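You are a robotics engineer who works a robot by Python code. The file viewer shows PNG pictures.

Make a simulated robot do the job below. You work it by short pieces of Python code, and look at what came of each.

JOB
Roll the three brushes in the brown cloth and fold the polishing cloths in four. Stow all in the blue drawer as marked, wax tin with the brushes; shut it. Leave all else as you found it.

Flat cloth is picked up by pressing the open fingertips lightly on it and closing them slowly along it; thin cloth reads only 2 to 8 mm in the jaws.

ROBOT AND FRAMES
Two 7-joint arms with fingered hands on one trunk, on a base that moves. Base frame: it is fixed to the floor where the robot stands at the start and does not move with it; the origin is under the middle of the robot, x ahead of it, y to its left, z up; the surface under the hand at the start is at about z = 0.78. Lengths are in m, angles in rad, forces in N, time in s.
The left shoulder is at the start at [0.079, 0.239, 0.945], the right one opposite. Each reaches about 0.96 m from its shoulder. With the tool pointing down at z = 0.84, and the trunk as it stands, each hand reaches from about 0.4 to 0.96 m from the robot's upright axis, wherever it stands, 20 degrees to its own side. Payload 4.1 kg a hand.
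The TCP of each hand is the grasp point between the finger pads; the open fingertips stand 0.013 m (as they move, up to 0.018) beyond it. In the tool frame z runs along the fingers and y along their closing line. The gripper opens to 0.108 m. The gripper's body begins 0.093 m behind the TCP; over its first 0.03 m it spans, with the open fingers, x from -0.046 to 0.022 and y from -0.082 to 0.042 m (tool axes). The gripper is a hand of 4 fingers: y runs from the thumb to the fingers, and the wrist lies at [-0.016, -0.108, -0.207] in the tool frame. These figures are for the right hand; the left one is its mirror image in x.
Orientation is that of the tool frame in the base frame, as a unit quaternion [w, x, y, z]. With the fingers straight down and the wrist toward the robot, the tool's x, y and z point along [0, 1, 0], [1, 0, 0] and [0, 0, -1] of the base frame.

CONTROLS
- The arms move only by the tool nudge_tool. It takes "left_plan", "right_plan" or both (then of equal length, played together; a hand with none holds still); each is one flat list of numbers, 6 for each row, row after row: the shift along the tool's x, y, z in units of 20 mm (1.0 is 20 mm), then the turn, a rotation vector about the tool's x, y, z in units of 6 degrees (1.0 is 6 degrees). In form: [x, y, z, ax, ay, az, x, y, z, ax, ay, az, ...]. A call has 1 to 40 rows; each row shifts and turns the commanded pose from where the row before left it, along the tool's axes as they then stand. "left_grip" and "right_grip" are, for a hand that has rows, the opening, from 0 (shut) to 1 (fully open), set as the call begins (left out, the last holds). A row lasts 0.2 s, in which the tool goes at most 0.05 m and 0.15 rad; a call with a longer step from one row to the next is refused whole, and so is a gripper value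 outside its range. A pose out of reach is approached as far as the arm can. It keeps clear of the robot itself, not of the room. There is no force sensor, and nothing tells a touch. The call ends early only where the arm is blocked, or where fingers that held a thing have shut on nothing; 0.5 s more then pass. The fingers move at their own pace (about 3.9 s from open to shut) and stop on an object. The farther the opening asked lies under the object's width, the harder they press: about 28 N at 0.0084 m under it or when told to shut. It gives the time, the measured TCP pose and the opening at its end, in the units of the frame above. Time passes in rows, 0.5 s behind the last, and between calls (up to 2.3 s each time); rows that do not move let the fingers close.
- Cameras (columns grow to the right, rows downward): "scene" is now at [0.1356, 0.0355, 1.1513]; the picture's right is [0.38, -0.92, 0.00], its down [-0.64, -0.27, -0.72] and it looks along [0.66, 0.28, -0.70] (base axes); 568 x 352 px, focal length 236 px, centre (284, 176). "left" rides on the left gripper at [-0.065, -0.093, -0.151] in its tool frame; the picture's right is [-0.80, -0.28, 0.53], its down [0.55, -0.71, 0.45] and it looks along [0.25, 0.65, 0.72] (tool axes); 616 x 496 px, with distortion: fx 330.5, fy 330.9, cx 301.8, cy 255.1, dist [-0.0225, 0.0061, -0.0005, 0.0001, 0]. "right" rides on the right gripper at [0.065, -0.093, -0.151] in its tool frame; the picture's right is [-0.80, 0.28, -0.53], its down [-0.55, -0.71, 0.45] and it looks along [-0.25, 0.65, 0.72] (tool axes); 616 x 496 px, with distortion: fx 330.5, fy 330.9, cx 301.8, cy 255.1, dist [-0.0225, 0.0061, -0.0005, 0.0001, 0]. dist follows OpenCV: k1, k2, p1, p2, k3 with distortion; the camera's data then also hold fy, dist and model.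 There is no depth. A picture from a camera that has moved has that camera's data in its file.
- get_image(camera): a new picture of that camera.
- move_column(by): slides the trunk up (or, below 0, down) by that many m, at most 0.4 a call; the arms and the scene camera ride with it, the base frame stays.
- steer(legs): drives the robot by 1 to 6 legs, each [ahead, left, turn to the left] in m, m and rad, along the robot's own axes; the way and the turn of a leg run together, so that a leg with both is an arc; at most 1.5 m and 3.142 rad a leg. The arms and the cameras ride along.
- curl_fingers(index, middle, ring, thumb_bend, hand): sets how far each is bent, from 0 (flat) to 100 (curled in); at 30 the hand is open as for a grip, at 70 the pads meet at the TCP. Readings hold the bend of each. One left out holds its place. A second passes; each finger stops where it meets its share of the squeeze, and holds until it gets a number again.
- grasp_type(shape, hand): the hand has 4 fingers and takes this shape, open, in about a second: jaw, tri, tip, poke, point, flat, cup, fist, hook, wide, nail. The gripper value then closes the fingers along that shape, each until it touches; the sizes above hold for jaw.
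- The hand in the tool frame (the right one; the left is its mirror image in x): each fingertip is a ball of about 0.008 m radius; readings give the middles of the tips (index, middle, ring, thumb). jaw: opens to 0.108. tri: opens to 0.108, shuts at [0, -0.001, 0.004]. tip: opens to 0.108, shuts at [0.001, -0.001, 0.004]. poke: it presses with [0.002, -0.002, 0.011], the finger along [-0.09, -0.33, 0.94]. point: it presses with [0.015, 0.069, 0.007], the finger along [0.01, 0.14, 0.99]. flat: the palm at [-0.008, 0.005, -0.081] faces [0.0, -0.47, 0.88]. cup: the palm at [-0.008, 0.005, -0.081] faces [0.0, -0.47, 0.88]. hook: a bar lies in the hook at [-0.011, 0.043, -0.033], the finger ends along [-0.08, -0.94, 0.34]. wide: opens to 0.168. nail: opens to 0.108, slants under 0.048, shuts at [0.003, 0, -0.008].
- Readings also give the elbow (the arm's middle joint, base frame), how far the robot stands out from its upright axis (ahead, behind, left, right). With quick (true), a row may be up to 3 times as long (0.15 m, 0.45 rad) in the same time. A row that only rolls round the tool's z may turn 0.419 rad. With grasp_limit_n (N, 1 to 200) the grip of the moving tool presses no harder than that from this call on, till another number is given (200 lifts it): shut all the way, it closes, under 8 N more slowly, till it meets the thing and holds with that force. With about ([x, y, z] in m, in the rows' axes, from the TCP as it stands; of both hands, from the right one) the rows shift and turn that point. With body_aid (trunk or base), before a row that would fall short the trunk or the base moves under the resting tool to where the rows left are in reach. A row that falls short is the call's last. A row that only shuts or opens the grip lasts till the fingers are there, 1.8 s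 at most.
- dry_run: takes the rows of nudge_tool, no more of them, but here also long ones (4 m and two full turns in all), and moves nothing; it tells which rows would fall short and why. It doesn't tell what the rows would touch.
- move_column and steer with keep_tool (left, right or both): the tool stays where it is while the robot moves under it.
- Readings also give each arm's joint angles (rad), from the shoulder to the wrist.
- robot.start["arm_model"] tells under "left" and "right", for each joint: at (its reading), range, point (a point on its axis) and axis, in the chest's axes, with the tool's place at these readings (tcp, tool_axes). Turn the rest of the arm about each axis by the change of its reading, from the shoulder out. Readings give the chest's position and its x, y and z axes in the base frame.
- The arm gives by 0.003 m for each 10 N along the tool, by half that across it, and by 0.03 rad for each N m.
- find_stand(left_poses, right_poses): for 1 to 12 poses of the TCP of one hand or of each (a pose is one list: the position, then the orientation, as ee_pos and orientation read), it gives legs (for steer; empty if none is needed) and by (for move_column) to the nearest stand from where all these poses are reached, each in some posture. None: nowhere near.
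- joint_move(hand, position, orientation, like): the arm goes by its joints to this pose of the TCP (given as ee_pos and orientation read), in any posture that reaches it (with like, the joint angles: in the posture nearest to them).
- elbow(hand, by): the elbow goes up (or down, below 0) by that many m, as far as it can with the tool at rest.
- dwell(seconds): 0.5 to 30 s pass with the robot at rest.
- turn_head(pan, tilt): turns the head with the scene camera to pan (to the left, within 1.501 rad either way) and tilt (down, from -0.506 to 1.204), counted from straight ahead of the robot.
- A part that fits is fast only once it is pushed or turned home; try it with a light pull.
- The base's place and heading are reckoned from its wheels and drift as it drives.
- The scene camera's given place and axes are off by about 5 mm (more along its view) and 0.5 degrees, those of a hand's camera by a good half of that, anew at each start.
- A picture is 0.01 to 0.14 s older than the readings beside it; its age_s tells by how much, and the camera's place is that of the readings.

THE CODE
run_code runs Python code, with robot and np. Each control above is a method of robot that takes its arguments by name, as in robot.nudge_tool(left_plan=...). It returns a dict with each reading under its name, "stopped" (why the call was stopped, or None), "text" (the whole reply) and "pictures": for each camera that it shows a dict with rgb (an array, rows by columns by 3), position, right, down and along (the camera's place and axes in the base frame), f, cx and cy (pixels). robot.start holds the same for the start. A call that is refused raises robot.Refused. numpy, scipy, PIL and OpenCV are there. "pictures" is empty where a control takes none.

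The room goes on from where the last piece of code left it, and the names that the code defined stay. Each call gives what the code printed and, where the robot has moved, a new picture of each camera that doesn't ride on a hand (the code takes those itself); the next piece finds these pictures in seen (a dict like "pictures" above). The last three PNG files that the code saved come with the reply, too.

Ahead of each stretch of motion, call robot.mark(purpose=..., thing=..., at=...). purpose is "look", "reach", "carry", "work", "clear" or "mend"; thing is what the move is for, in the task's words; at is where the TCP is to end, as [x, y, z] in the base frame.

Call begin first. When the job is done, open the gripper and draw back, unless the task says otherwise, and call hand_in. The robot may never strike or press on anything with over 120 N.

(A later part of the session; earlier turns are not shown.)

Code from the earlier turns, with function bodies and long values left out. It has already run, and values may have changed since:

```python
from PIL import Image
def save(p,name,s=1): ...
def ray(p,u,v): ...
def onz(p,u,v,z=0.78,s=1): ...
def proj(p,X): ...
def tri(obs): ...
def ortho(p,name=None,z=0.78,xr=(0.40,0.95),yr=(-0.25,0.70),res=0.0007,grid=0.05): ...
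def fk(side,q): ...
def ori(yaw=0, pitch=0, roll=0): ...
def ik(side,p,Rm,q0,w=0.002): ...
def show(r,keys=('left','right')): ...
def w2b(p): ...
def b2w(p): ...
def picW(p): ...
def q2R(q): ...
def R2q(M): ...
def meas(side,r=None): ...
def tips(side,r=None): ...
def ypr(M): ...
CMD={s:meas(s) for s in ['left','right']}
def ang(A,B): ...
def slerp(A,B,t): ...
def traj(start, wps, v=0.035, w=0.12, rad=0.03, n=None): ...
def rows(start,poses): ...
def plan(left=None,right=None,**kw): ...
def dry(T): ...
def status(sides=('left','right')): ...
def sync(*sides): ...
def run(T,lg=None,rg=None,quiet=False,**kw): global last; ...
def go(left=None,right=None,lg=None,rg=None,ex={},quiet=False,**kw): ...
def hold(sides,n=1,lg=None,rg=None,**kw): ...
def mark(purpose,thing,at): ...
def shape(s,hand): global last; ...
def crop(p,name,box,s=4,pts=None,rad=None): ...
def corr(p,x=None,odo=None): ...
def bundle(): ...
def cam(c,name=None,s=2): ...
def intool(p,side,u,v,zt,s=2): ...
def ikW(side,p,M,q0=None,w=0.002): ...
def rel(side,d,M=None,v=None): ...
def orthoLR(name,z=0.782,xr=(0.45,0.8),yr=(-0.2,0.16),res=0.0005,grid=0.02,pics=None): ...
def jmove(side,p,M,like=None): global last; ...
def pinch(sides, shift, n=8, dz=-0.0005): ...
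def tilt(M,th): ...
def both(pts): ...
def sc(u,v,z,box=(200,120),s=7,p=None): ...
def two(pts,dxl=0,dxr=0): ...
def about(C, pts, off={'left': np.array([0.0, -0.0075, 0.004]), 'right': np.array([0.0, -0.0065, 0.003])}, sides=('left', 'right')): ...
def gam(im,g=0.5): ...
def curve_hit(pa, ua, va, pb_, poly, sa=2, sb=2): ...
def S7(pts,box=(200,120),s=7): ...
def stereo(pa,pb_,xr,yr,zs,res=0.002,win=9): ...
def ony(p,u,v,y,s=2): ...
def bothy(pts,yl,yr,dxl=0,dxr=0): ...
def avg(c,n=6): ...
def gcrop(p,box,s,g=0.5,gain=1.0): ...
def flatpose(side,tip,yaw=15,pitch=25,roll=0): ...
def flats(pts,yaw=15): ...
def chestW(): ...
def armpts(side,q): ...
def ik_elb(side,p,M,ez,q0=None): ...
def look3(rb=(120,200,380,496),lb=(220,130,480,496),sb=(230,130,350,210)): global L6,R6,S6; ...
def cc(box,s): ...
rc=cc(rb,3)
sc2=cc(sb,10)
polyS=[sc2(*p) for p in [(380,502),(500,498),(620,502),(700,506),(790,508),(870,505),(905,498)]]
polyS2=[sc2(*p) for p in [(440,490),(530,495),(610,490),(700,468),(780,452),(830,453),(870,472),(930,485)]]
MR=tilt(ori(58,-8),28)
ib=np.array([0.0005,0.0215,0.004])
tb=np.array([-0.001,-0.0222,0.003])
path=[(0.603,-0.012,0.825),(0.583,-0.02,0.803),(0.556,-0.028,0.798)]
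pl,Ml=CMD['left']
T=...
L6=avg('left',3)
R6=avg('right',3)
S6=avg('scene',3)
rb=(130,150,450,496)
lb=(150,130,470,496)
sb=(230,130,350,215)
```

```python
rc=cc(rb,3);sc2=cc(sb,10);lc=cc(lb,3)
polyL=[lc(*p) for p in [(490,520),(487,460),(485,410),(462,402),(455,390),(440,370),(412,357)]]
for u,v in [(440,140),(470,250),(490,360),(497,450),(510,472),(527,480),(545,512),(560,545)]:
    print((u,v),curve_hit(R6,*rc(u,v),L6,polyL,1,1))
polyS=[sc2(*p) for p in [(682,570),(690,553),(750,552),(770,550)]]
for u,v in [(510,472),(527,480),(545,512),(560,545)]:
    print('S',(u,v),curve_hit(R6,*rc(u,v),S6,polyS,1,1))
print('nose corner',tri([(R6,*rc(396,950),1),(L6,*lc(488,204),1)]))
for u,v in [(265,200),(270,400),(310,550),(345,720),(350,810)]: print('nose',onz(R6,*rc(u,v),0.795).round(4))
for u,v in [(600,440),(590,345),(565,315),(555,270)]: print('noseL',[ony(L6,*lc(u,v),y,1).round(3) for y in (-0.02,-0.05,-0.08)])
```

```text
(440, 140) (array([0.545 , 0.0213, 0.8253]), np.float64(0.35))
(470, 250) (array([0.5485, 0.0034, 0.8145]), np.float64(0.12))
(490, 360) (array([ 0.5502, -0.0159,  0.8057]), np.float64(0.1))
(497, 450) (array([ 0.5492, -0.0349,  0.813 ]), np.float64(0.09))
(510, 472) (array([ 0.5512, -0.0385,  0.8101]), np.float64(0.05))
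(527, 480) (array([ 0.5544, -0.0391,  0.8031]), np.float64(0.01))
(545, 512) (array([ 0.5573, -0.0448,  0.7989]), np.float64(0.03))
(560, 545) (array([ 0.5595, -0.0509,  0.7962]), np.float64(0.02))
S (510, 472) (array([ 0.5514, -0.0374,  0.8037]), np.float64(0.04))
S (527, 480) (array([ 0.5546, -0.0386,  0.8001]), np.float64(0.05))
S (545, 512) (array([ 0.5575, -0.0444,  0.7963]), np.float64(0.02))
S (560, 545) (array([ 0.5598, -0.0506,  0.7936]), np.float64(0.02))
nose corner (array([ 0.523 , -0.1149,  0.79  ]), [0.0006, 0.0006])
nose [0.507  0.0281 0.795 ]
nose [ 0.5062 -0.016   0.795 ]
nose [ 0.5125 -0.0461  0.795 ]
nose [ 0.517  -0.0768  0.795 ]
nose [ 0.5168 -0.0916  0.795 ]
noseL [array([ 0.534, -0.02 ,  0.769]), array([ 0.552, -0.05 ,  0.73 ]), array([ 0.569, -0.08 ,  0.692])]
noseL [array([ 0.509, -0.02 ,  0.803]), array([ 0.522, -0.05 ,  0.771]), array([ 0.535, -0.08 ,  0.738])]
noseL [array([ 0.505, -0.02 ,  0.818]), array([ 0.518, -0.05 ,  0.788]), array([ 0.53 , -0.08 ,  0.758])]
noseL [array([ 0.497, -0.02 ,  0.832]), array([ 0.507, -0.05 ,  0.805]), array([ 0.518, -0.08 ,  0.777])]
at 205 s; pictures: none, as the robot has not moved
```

```python
MR=ori(25,-14,28)
b=np.array([0.555,-0.031,0.7965]);p=b-MR@ib
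print('thumb',(p+MR@tb).round(3),'cam',(p+MR@np.array([0.065,-0.093,-0.151])).round(3))
Mm=ori(30,-25,28)
T=plan(right=[(b-Mm@ib,Mm,0.01),(p,MR,0.01)],w=0.12,rad=0);run(T)
print(tips('right')[[0,3]].round(4))
# close with the index standing still
q=b-MR@np.array([0.0005,0.008,0.004])
T=plan(right=[(q,None)],n=5);T['right']+= [T['right'][-1]]*3
run(T,rg=0)
print(tips('right')[[0,3]].round(4))
run(plan(right=[rel('right',[0,0,0.025],None,0.008)]))
L6=avg('left',3); R6=avg('right',3);S6=avg('scene',3)
Image.fromarray(gcrop(R6,rb,3,0.65,1.5)).save('R.png');Image.fromarray(gcrop(L6,lb,3,0.65,1.4)).save('L.png');Image.fromarray(gcrop(S6,sb,10,0.7,1.3)).save('S.png')
```

```text
thumb [ 0.517 -0.051  0.807] cam [ 0.498 -0.075  0.986]
t 206.7 stopped None chest z 1.1244
  right [ 0.5376 -0.0418  0.8046] [ 24.9 -14.   27.7] err mm [-0.2 -0.2 -0.3] deg 0.3 w 0.0259 tip bend [60.0, 93.0, 95.0, 61.0] tipz [0.7957 0.8449 0.8457 0.8073] q [ 1.29  0.98 -1.63  2.13  1.02 -0.64  1.41] elb [ 0.4  -0.47  1.12]
[[ 0.5537 -0.0317  0.7957]
 [ 0.517  -0.0507  0.8073]]
t 208.9 stopped None chest z 1.1241
  right [ 0.55   -0.0365  0.8003] [ 25.  -14.1  27.8] err mm [ 0.3 -0.4 -1.3] deg 0.3 w 0.0 tip bend [69.0, 96.0, 98.0, 70.0] tipz [0.7959 0.8441 0.8446 0.7995] q [ 1.3   0.96 -1.63  2.08  1.05 -0.63  1.38] elb [ 0.4  -0.46  1.12]
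[[ 0.5518 -0.0311  0.7959]
 [ 0.5441 -0.0347  0.7995]]
t 210.2 stopped None chest z 1.1241
  right [ 0.5503 -0.0371  0.8255] [ 25.  -14.1  27.8] err mm [ 0.7 -1.1 -1.1] deg 0.3 w 0.0 tip bend [68.0, 99.0, 100.0, 70.0] tipz [0.8211 0.8745 0.8744 0.8256] q [ 1.34  0.98 -1.62  2.11  1.11 -0.64  1.37] elb [ 0.4  -0.46  1.13]
at 210 s; pictures: scene, R.png, L.png, S.png
```

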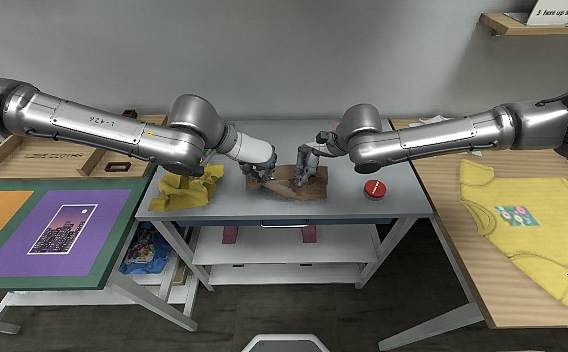

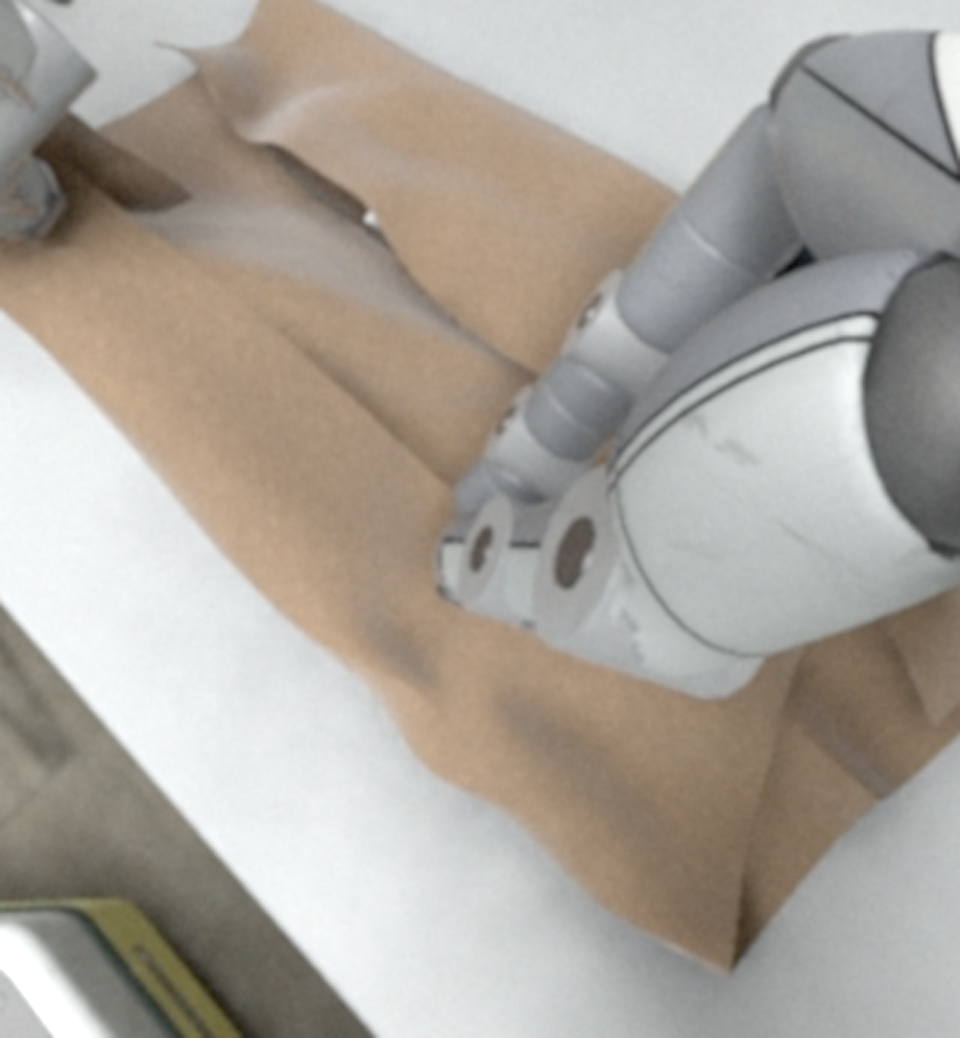

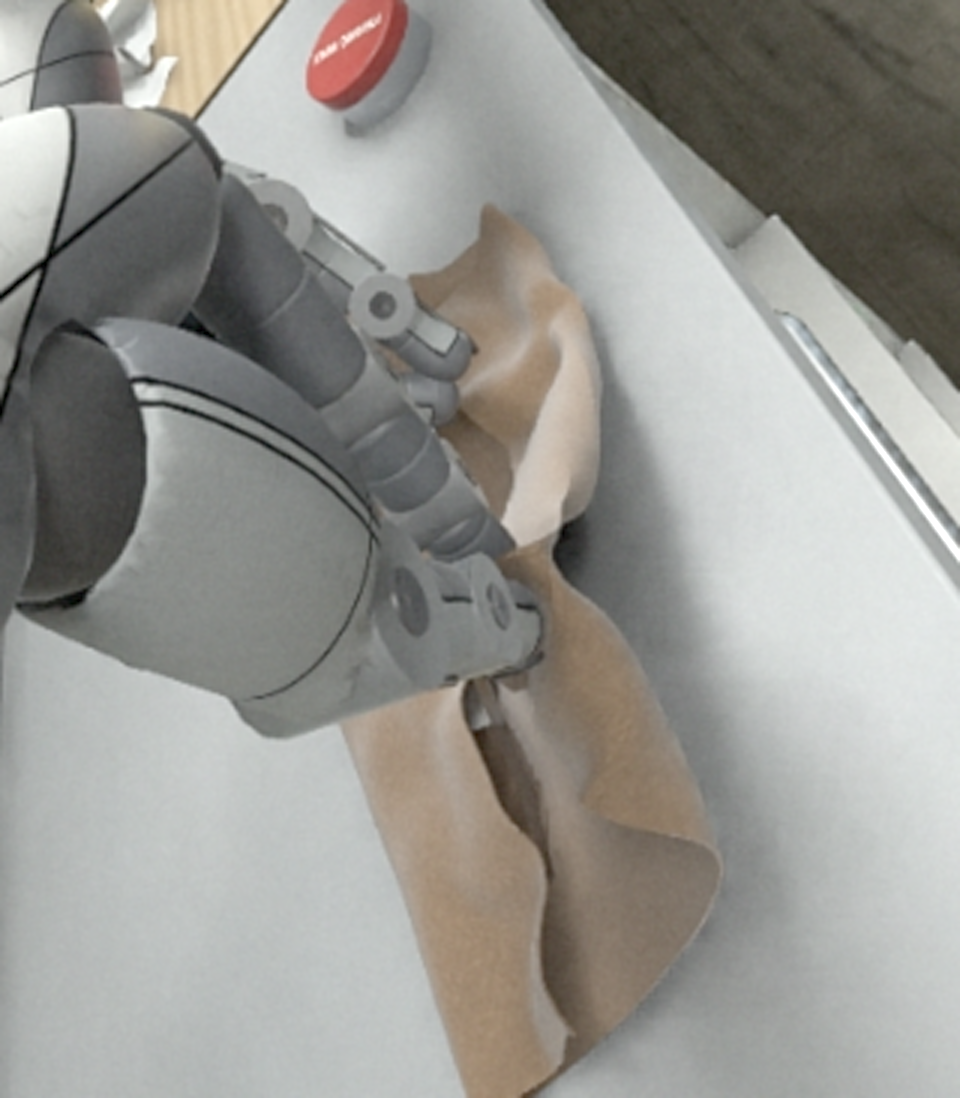

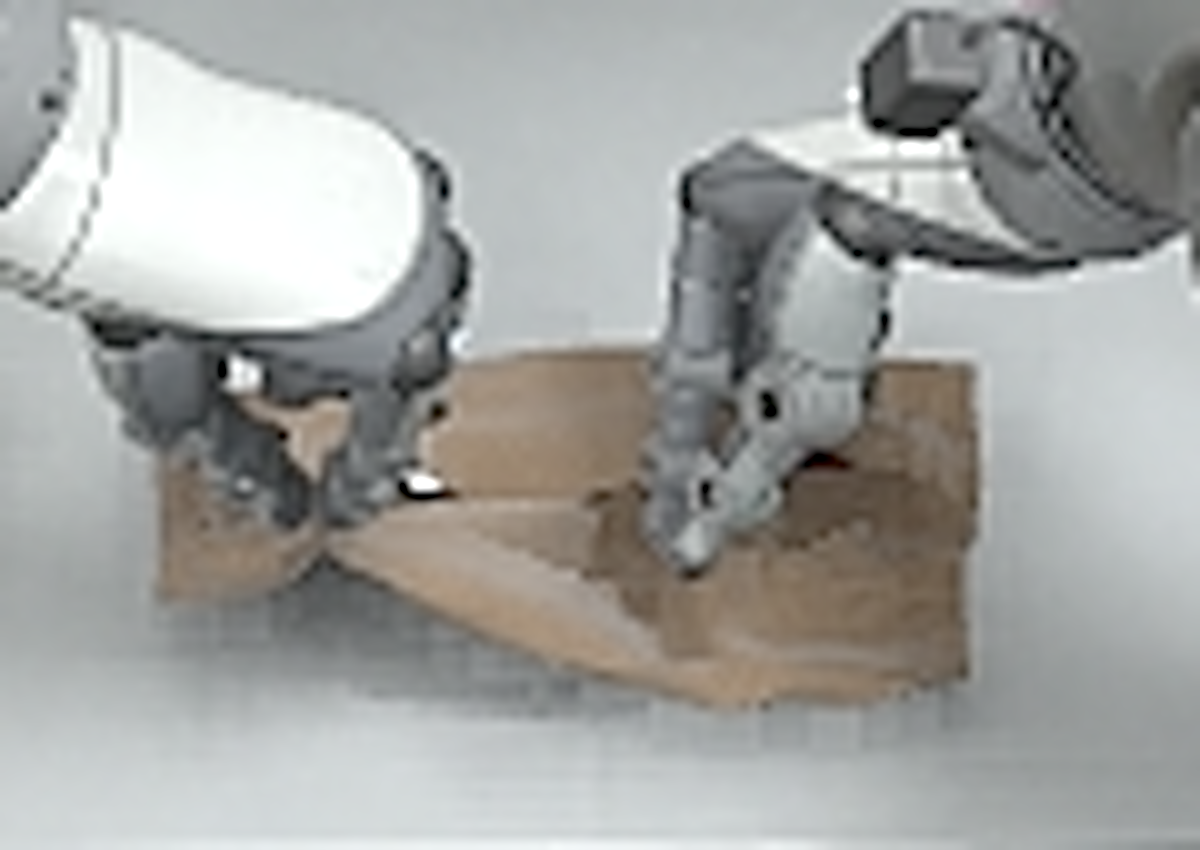

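```python
mark('mend','brown cloth',[0.545,-0.075,0.85])
run(plan(right=[([0.55,-0.085,0.852],ori(25,0,12),0.012)],w=0.1,n=8),rg=0.385)
L6=avg('left',3); R6=avg('right',3);S6=avg('scene',3)
rb=(130,150,450,496);lb=(280,170,400,330);sb=(250,140,350,215)
Image.fromarray(gcrop(R6,rb,3,0.75,1.4)).save('R.png');Image.fromarray(gcrop(L6,lb,7,0.75,1.3)).save('L.png');Image.fromarray(gcrop(S6,sb,12,0.8,1.3)).save('S.png')
```

```text
t 212.3 stopped None chest z 1.1231
  right [ 0.5507 -0.086   0.8518] [24.8  0.1 11.7] err mm [ 0.7 -1.  -0.2] deg 0.3 w 0.0422 tip bend [53.0, 93.0, 95.0, 53.0] tipz [0.847  0.9006 0.9059 0.8483] q [ 1.29  1.11 -1.61  2.3   0.63 -0.83  1.49] elb [ 0.37 -0.5   1.14]
at 212 s; pictures: scene, R.png, L.png, S.png
```

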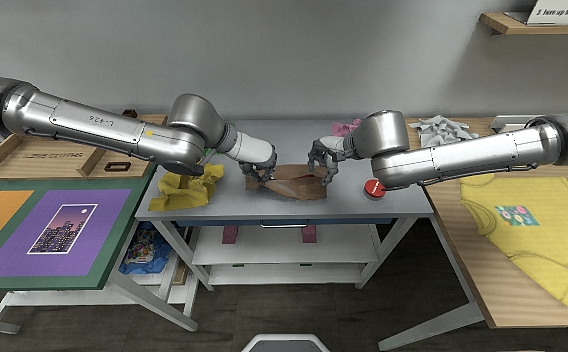

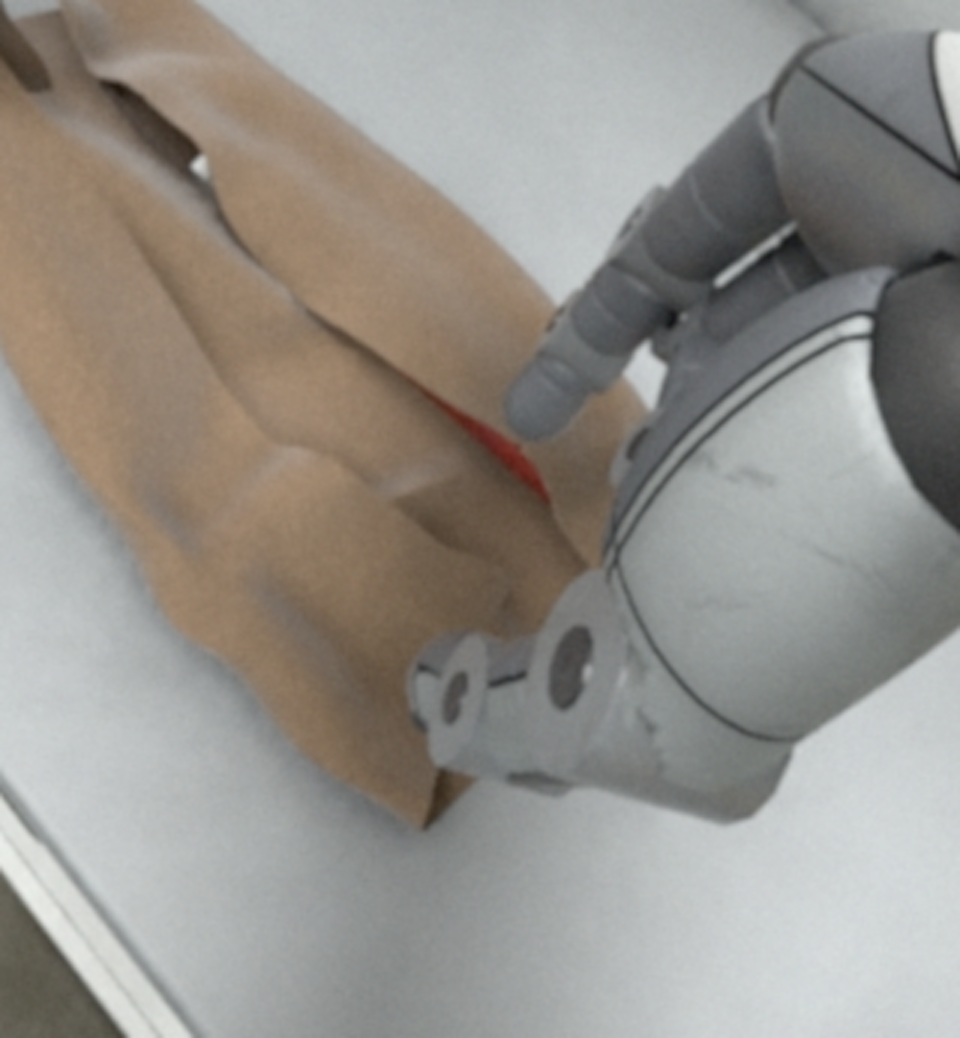

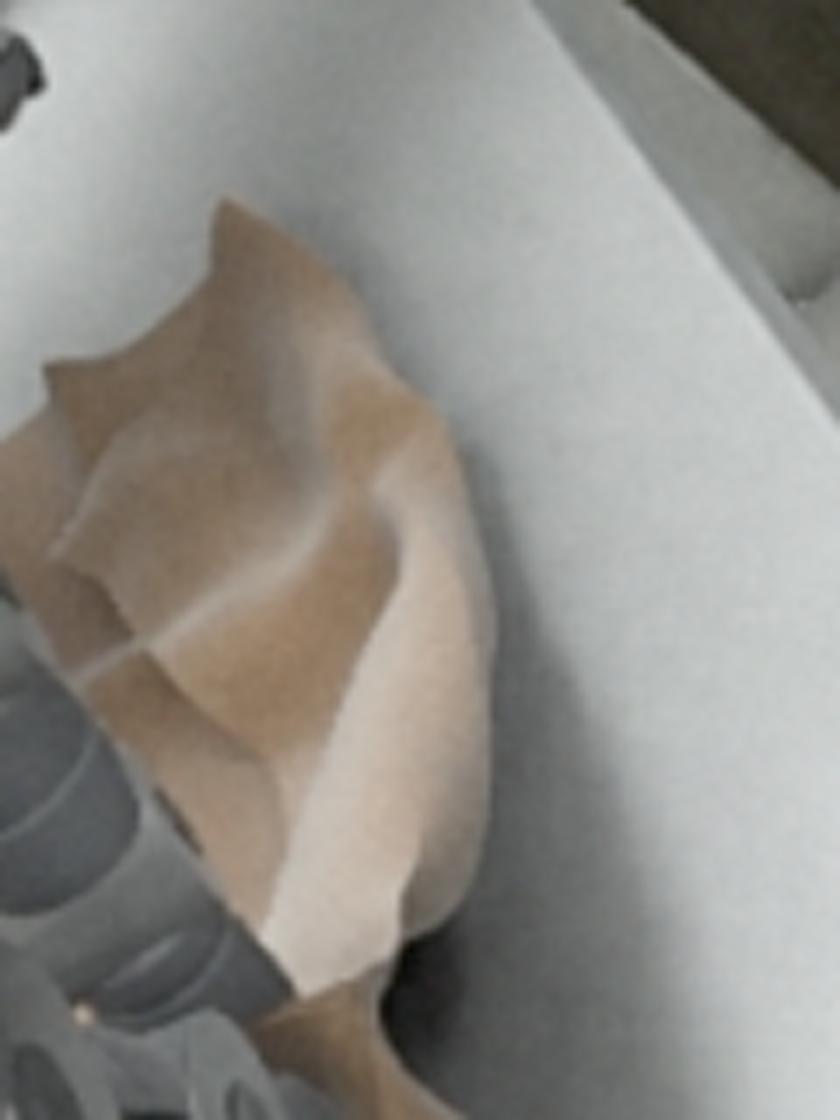

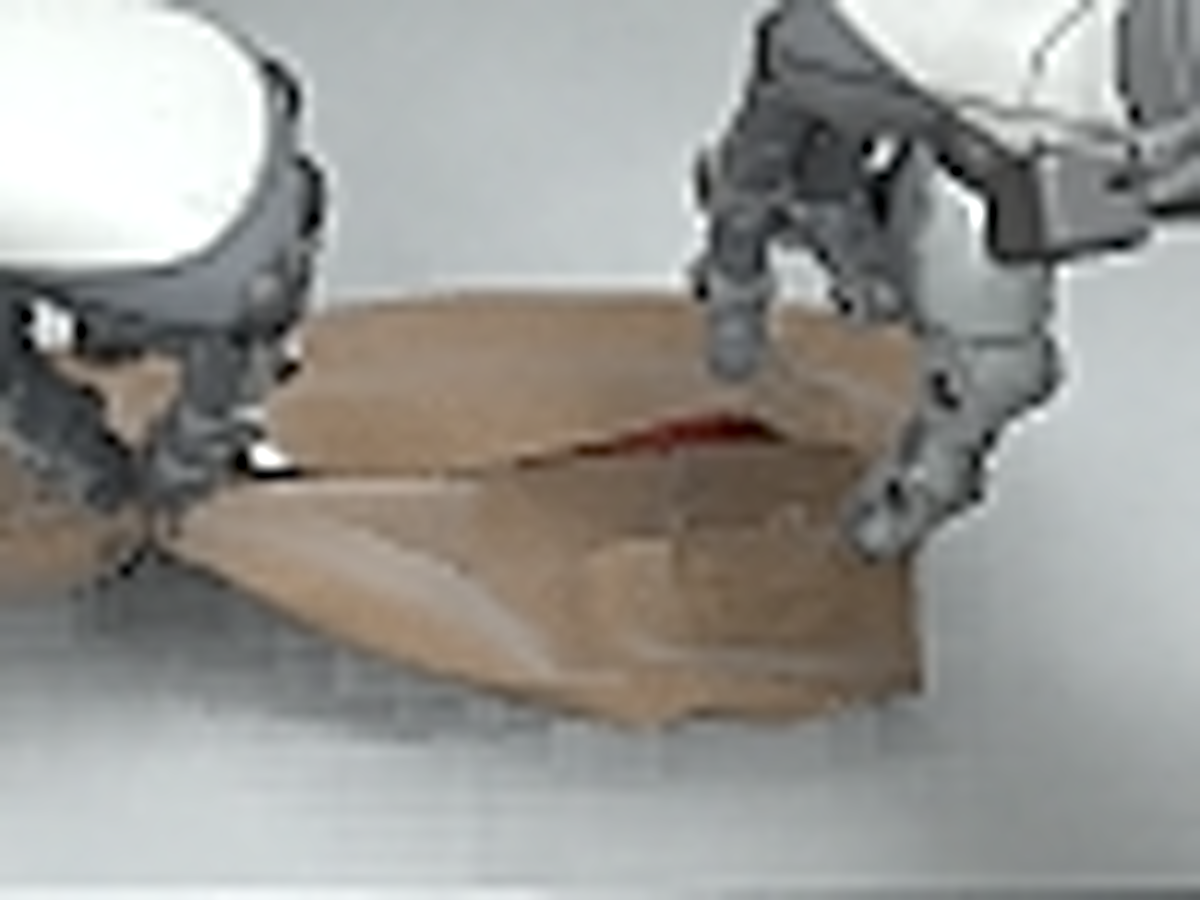

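```python
rc=cc(rb,3);sc2=cc(sb,12);lc=cc(lb,7)
print('corner',tri([(R6,*rc(505,568),1),(L6,*lc(52,555),1)]),'ridge',tri([(R6,*rc(388,493),1),(L6,*lc(147,648),1)]),'nose corner',tri([(R6,*rc(424,828),1),(L6,*lc(226,200),1)]))
polyS=[sc2(*p) for p in [(300,615),(450,680),(560,712),(650,728),(700,718),(800,722),(920,692)]]
for u,v in [(100,500),(165,615),(215,660),(290,745),(360,790)]: print('nose',curve_hit(R6,*rc(u,v),S6,polyS,1,1),onz(R6,*rc(u,v),0.788).round(4))
ortho(R6,'O.png',z=0.787,xr=(0.47,0.67),yr=(-0.16,0.10),res=0.0003,grid=0.02);
```

```text
corner (array([ 0.5789, -0.0907,  0.7858]), [0.0, 0.0]) ridge (array([ 0.5671, -0.0583,  0.7888]), [0.0004, 0.0004]) nose corner (array([ 0.5237, -0.1171,  0.7887]), [0.0013, 0.0013])
nose (array([ 0.5133, -0.0219,  0.7948]), np.float64(0.03)) [ 0.5152 -0.0196  0.788 ]
nose (array([ 0.5102, -0.049 ,  0.7889]), np.float64(0.06)) [ 0.5105 -0.0488  0.788 ]
nose (array([ 0.5118, -0.0632,  0.7901]), np.float64(0.03)) [ 0.5124 -0.0629  0.788 ]
nose (array([ 0.5135, -0.0862,  0.7862]), np.float64(0.05)) [ 0.513  -0.0863  0.788 ]
nose (array([ 0.5185, -0.1028,  0.7855]), np.float64(0.01)) [ 0.5178 -0.1027  0.788 ]
at 212 s; pictures: O.png
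```

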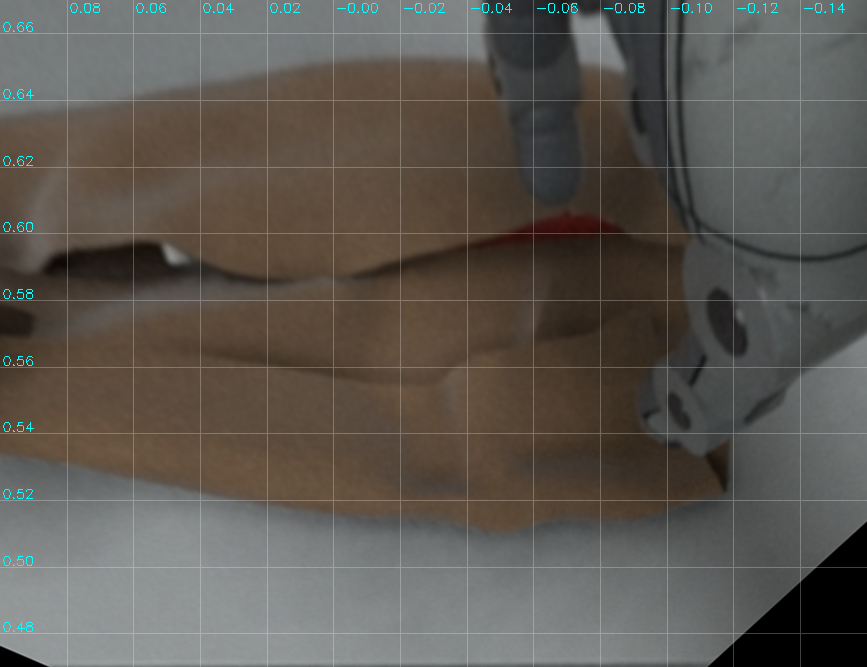

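```python
MR=ori(8,1.5,12)
mark('mend','brown cloth',[0.528,-0.072,0.794])
run(plan(right=[([0.528,-0.073,0.815],MR,0.015),([0.528,-0.073,0.7942],MR,0.006)],rad=0.004),rg=0.5)
print(tips('right')[[0,3]].round(4))
pinch(['right'],-0.025,n=12,dz=0)
print(tips('right')[[0,3]].round(4))
run(plan(right=[rel('right',[0.008,0,0.035],None,0.01)]))
L6=avg('left',3); R6=avg('right',3);S6=avg('scene',3)
rb=(100,130,450,496);lb=(200,130,470,496);sb=(230,140,350,220)
Image.fromarray(gcrop(R6,rb,3,0.75,1.4)).save('R.png');Image.fromarray(gcrop(L6,lb,3,0.75,1.3)).save('L.png');Image.fromarray(gcrop(S6,sb,10,0.8,1.3)).save('S.png')
```

```text
t 214.2 stopped None chest z 1.1231
  right [ 0.528  -0.0735  0.7944] [ 7.8  1.5 11.9] err mm [-0.  -0.5  0.2] deg 0.2 w 0.0522 tip bend [50.0, 93.0, 95.0, 52.0] tipz [0.7903 0.843  0.8482 0.7898] q [ 1.08  0.96 -1.59  2.33  0.31 -1.18  1.84] elb [ 0.37 -0.48  1.05]
[[ 0.5621 -0.0675  0.7903]
 [ 0.4949 -0.0799  0.7898]]
t 217.3 stopped None chest z 1.1223
  right [ 0.5042 -0.0776  0.7939] [ 7.8  1.6 12. ] err mm [ 0.9 -1.1 -0.3] deg 0.3 w 0.0 tip bend [69.0, 99.0, 100.0, 70.0] tipz [0.7896 0.8505 0.8561 0.7902] q [ 1.06  0.98 -1.61  2.39  0.26 -1.22  1.87] elb [ 0.37 -0.49  1.05]
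[[ 0.5098 -0.0739  0.7896]
 [ 0.4961 -0.0767  0.7902]]
t 218.7 stopped None chest z 1.1227
  right [ 0.512  -0.0773  0.8285] [ 7.7  1.5 11.9] err mm [ 0.8 -0.9 -0.7] deg 0.3 w 0.0 tip bend [70.0, 100.0, 100.0, 70.0] tipz [0.8247 0.8893 0.8933 0.8246] q [ 1.14  1.01 -1.59  2.43  0.37 -1.23  1.87] elb [ 0.37 -0.49  1.08]
at 219 s; pictures: scene, R.png, L.png, S.png
```

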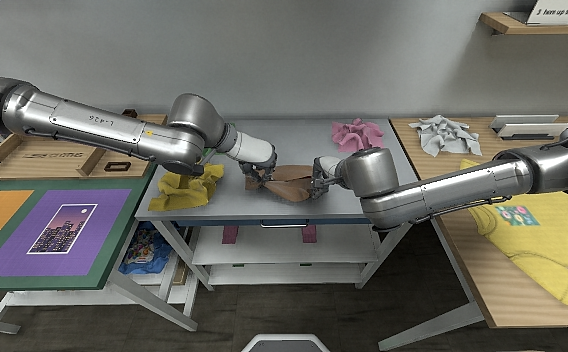

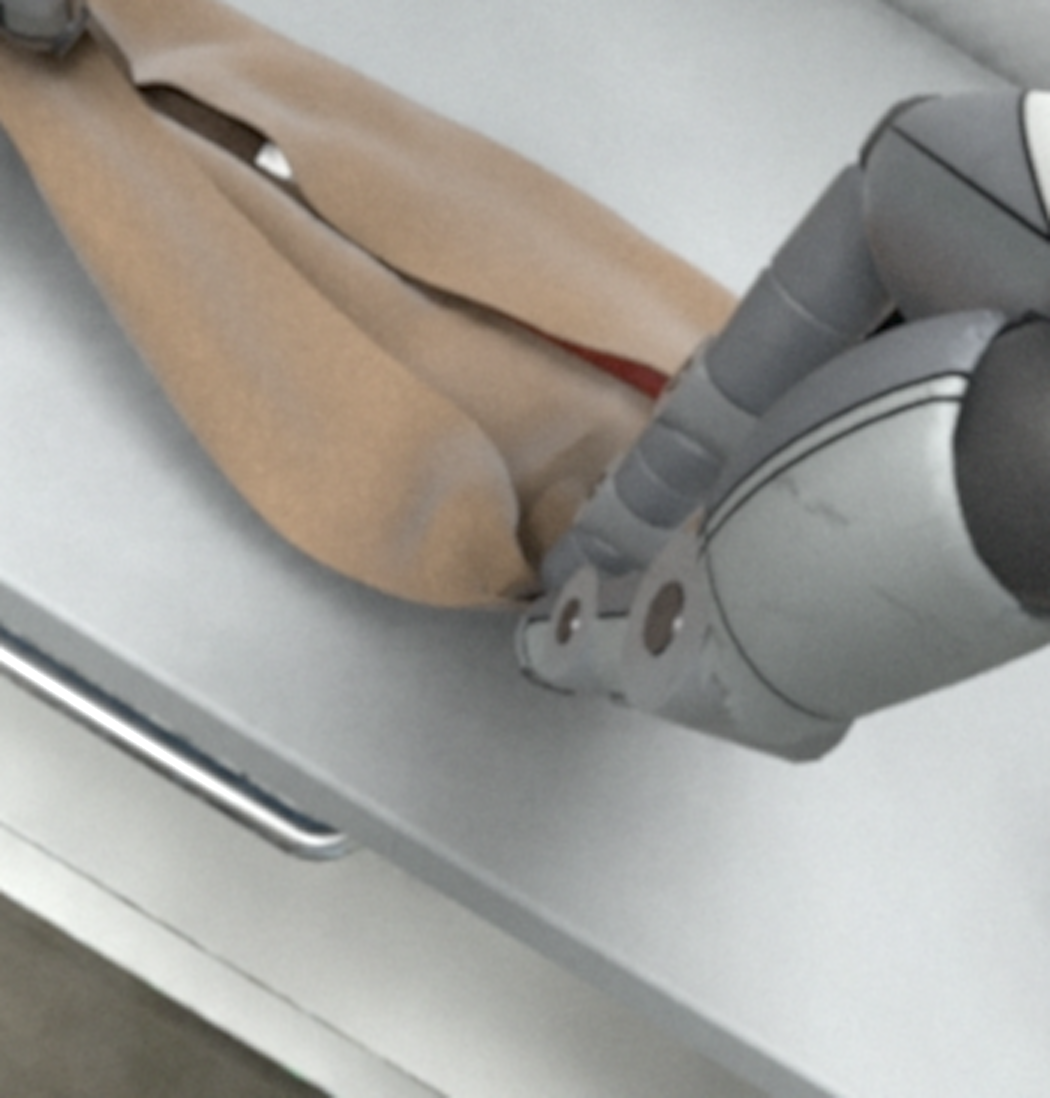

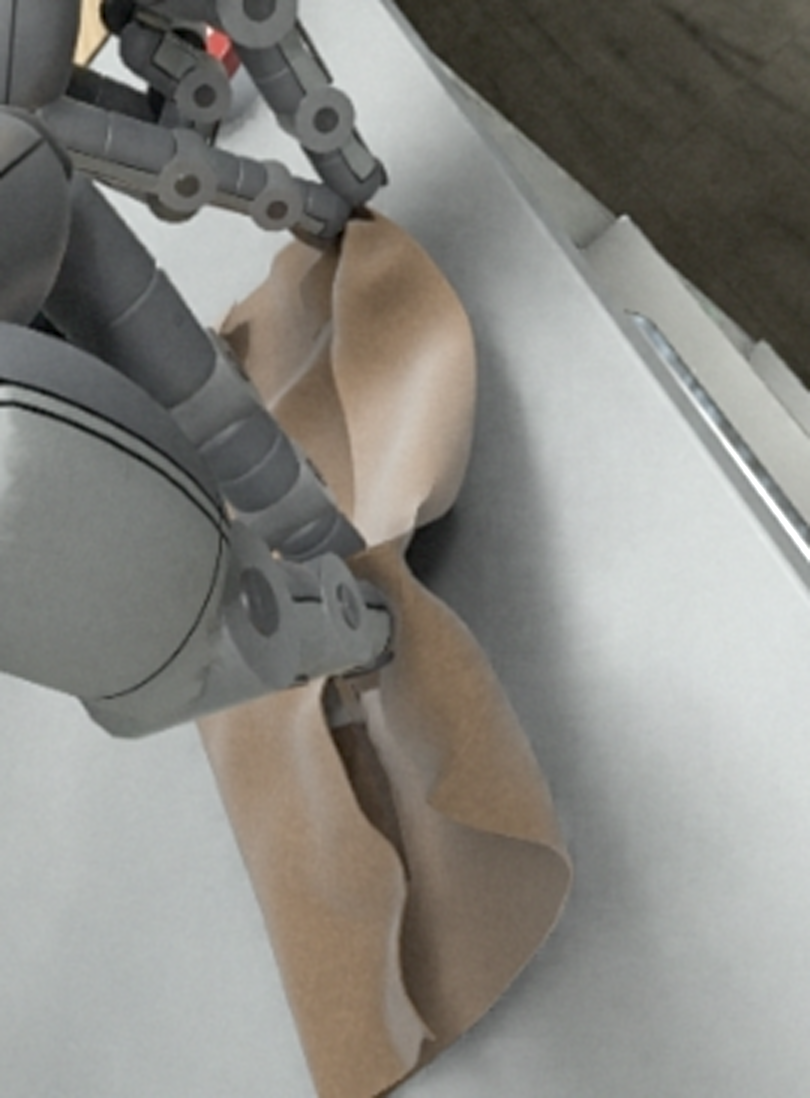

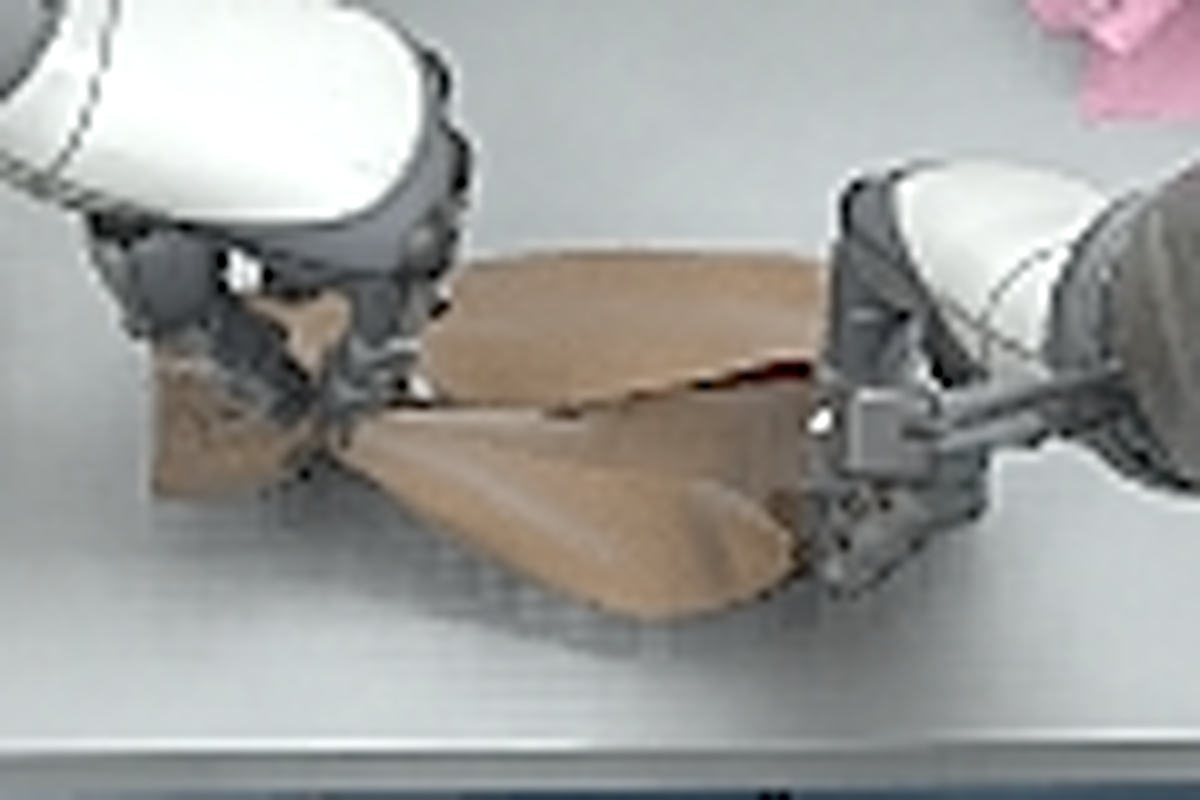

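```python
mark('work','brown cloth',[0.60,0.068,0.886])
ML=tilt(ori(-90,2),-5);MR=ori(15,0,12)
run(plan(left=[([0.55,0.065,0.878],ML,0.008),([0.595,0.068,0.886],ML,0.012)],right=[([0.545,-0.088,0.872],MR,0.012),([0.60,-0.093,0.886],MR,0.012)],rad=0.02))
L6=avg('left',3); R6=avg('right',3);S6=avg('scene',3)
rb=(30,80,450,496);lb=(200,130,520,496);sb=(230,125,350,205)
Image.fromarray(gcrop(R6,rb,3,0.75,1.4)).save('R.png');Image.fromarray(gcrop(L6,lb,3,0.75,1.3)).save('L.png');Image.fromarray(gcrop(S6,sb,10,0.8,1.3)).save('S.png')
```

```text
t 222.2 stopped None chest z 1.1227
  left [0.5969 0.0676 0.8857] [-90.3   2.    5.2] err mm [ 1.9 -0.4 -0.3] deg 0.2 w 0.0 tip bend [69.0, 100.0, 100.0, 70.0] tipz [0.8802 0.9484 0.9591 0.8817] q [ 1.62  1.   -1.67  1.98  1.9  -0.54 -0.5 ] elb [0.41 0.44 1.22]
  right [ 0.6004 -0.0938  0.8857] [14.7  0.1 12. ] err mm [ 0.4 -0.8 -0.3] deg 0.3 w 0.0 tip bend [70.0, 100.0, 100.0, 70.0] tipz [0.8831 0.9466 0.9506 0.8816] q [ 1.33  1.09 -1.52  2.22  0.74 -0.93  1.55] elb [ 0.38 -0.49  1.15]
at 222 s; pictures: scene, R.png, L.png, S.png
```

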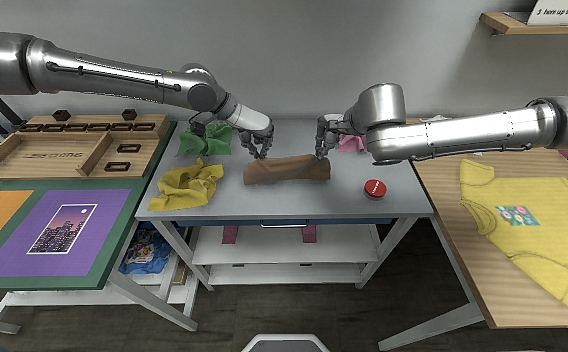

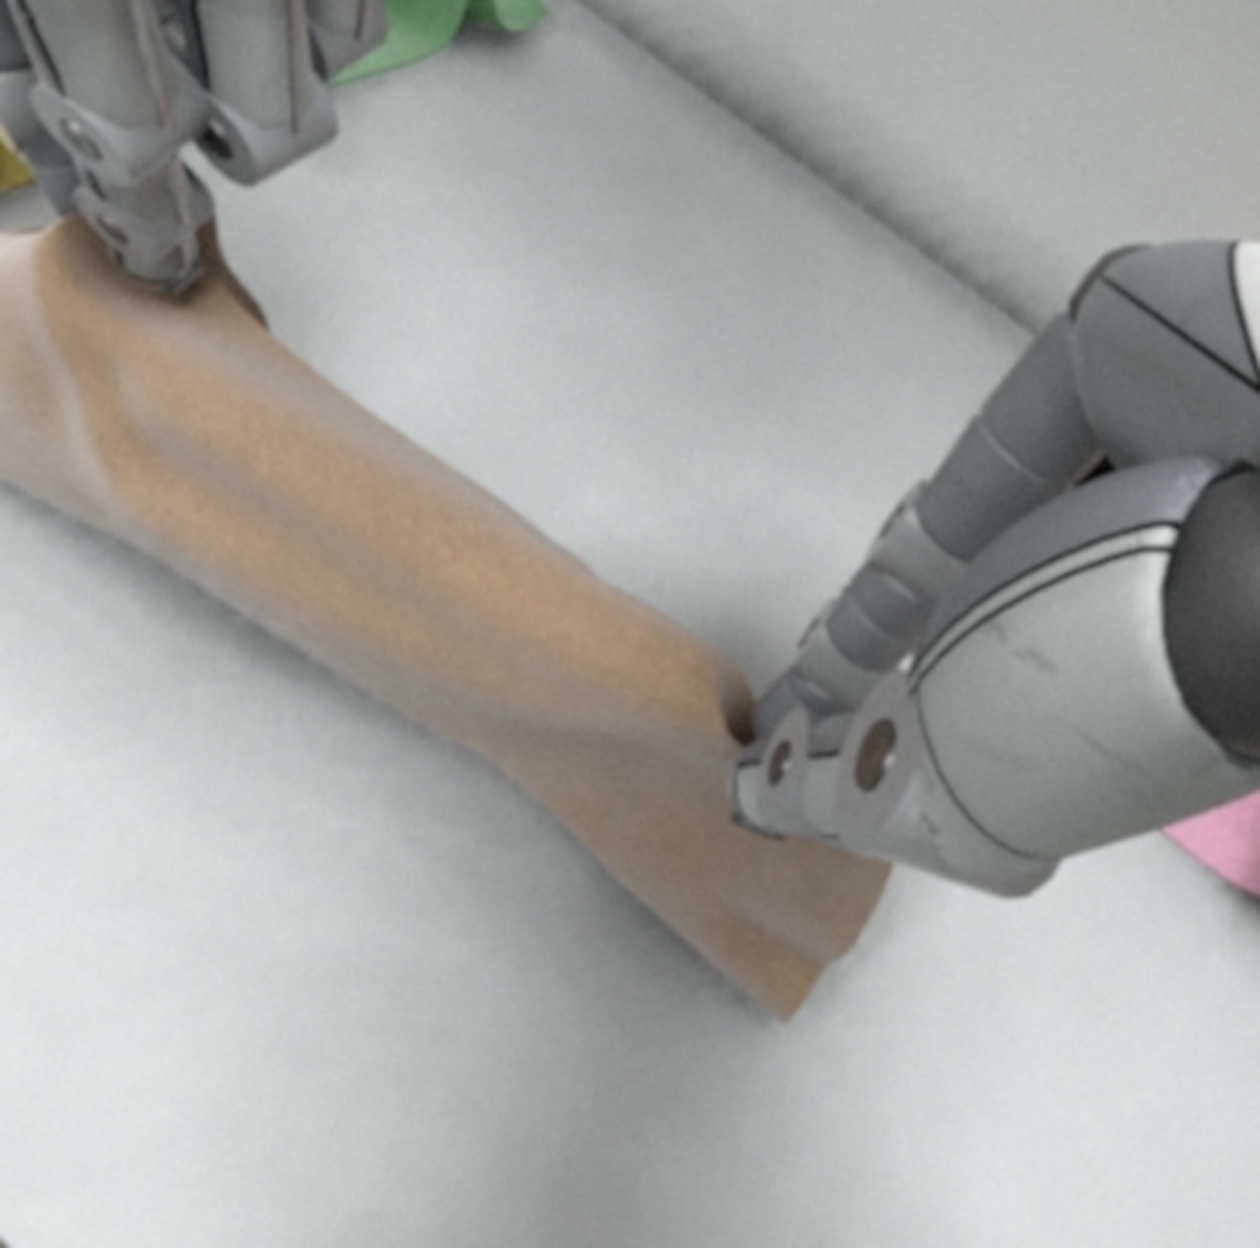

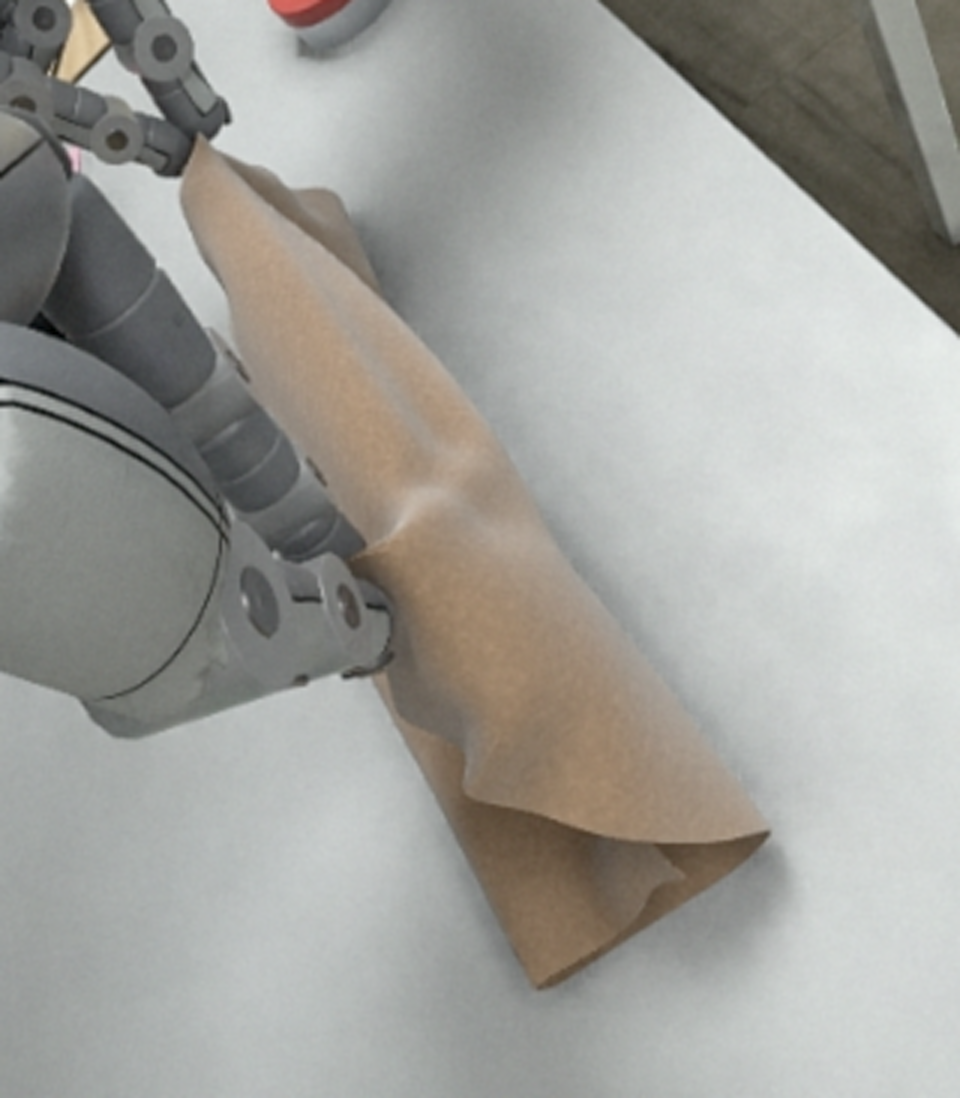

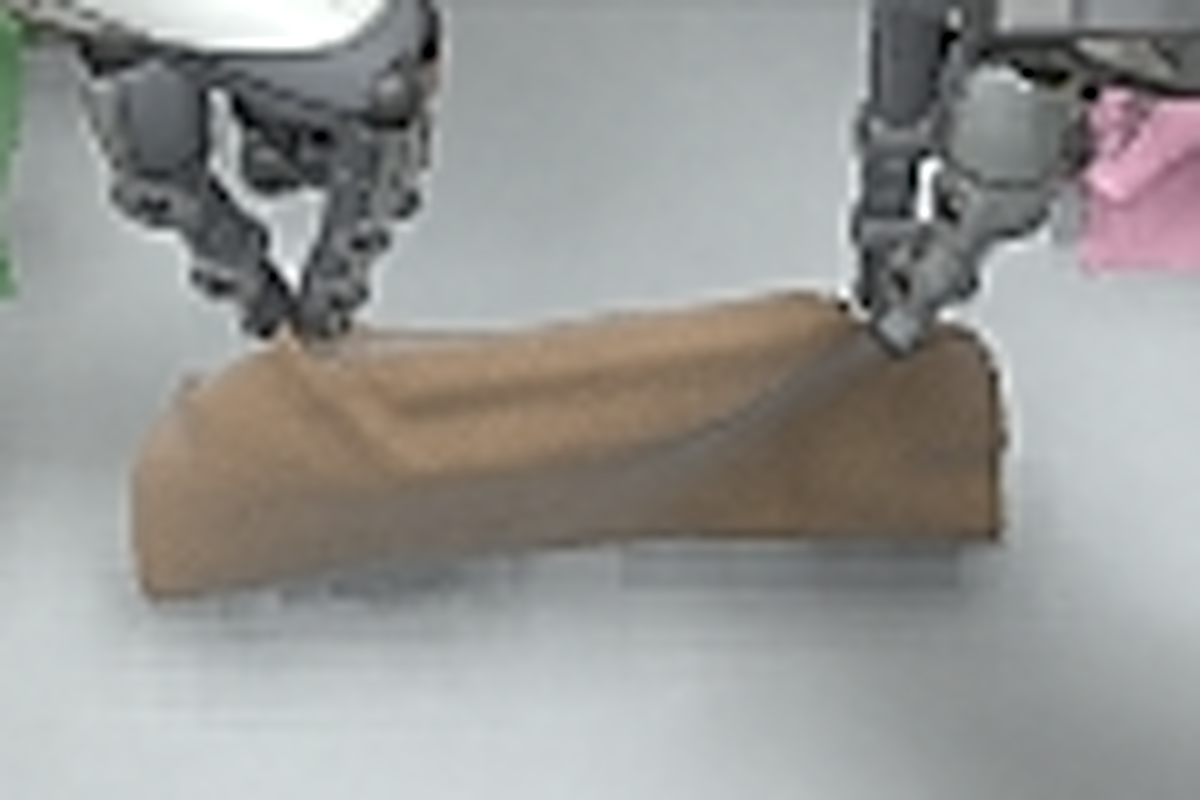

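```python
rc=cc(rb,3);sc2=cc(sb,10);lc=cc(lb,3)
print('near fold L',tri([(L6,*lc(770,833),1),(S6,*sc2(150,598),1)]),'far fold L',onz(L6,*lc(541,990),0.783).round(4))
print('near fold R',tri([(R6,*rc(788,1020),1),(S6,*sc2(998,540),1)]))
for u,v in [(400,560),(620,540),(850,540)]: print([onz(S6,*sc2(u,v),z).round(3) for z in (0.787,0.80,0.82)])
print('flap corner L',[onz(L6,*lc(466,793),z).round(3) for z in (0.83,0.85)],tri([(L6,*lc(466,793),1),(S6,*sc2(190,380),1)]))
```

```text
near fold L (array([0.5682, 0.1203, 0.7903]), [0.0003, 0.0003]) far fold L [0.6335 0.126  0.783 ]
near fold R (array([ 0.5902, -0.1345,  0.7867]), [0.0015, 0.0015])
[array([0.584, 0.047, 0.787]), array([0.574, 0.046, 0.8  ]), array([0.557, 0.045, 0.82 ])]
[array([ 0.591, -0.019,  0.787]), array([ 0.58 , -0.018,  0.8  ]), array([ 0.563, -0.017,  0.82 ])]
[array([ 0.59 , -0.088,  0.787]), array([ 0.579, -0.086,  0.8  ]), array([ 0.562, -0.083,  0.82 ])]
flap corner L [array([0.611, 0.096, 0.83 ]), array([0.602, 0.103, 0.85 ])] (array([0.6011, 0.104 , 0.8494]), [0.0011, 0.0011])
at 222 s; pictures: none, as the robot has not moved
```

```python
mark('work','brown cloth',[0.686,0.068,0.806])
ML=tilt(ori(-90,2),-15);MR=ori(15,8,12)
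T=plan(left=[([0.648,0.068,0.868],ML,0.012),([0.686,0.068,0.834],ML,0.010),([0.686,0.068,0.806],ML,0.008)],right=[([0.65,-0.093,0.868],MR,0.012),([0.686,-0.093,0.834],MR,0.010),([0.686,-0.093,0.806],MR,0.008)],rad=0.015)
dry(T);run(T)
L6=avg('left',3); R6=avg('right',3);S6=avg('scene',3)
rb=(30,80,450,496);lb=(200,130,560,496);sb=(230,125,350,205)
Image.fromarray(gcrop(R6,rb,3,0.75,1.4)).save('R.png');Image.fromarray(gcrop(L6,lb,3,0.75,1.3)).save('L.png');Image.fromarray(gcrop(S6,sb,10,0.8,1.3)).save('S.png')
```

```text
DRY 14 rows: every row is in reach
left fingertips at the last pose, as now bent (base frame): [[0.767, 0.321, 0.801], [0.76, 0.331, 0.87], [0.774, 0.334, 0.882], [0.766, 0.336, 0.802]]
right fingertips at the last pose, as now bent (base frame): [[0.781, 0.169, 0.803], [0.777, 0.141, 0.866], [0.781, 0.122, 0.87], [0.77, 0.164, 0.8]]
t 226.3 stopped None chest z 1.1227
  left [0.6881 0.0676 0.8065] [-90.7   1.8  15. ] err mm [ 2.1 -0.4  0.5] deg 0.2 w 0.0 tip bend [69.0, 100.0, 100.0, 70.0] tipz [0.8009 0.869  0.8824 0.8023] q [ 1.48  0.84 -1.7   1.7   1.79 -0.43 -0.68] elb [0.44 0.41 1.16]
  right [ 0.6865 -0.0945  0.8059] [15.   8.1 11.6] err mm [ 0.5 -1.5 -0.1] deg 0.4 w 0.0 tip bend [70.0, 100.0, 100.0, 70.0] tipz [0.8036 0.8661 0.8699 0.8004] q [ 1.15  0.94 -1.51  1.89  0.46 -0.74  1.52] elb [ 0.39 -0.46  1.07]
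at 226 s; pictures: scene, R.png, L.png, S.png
```

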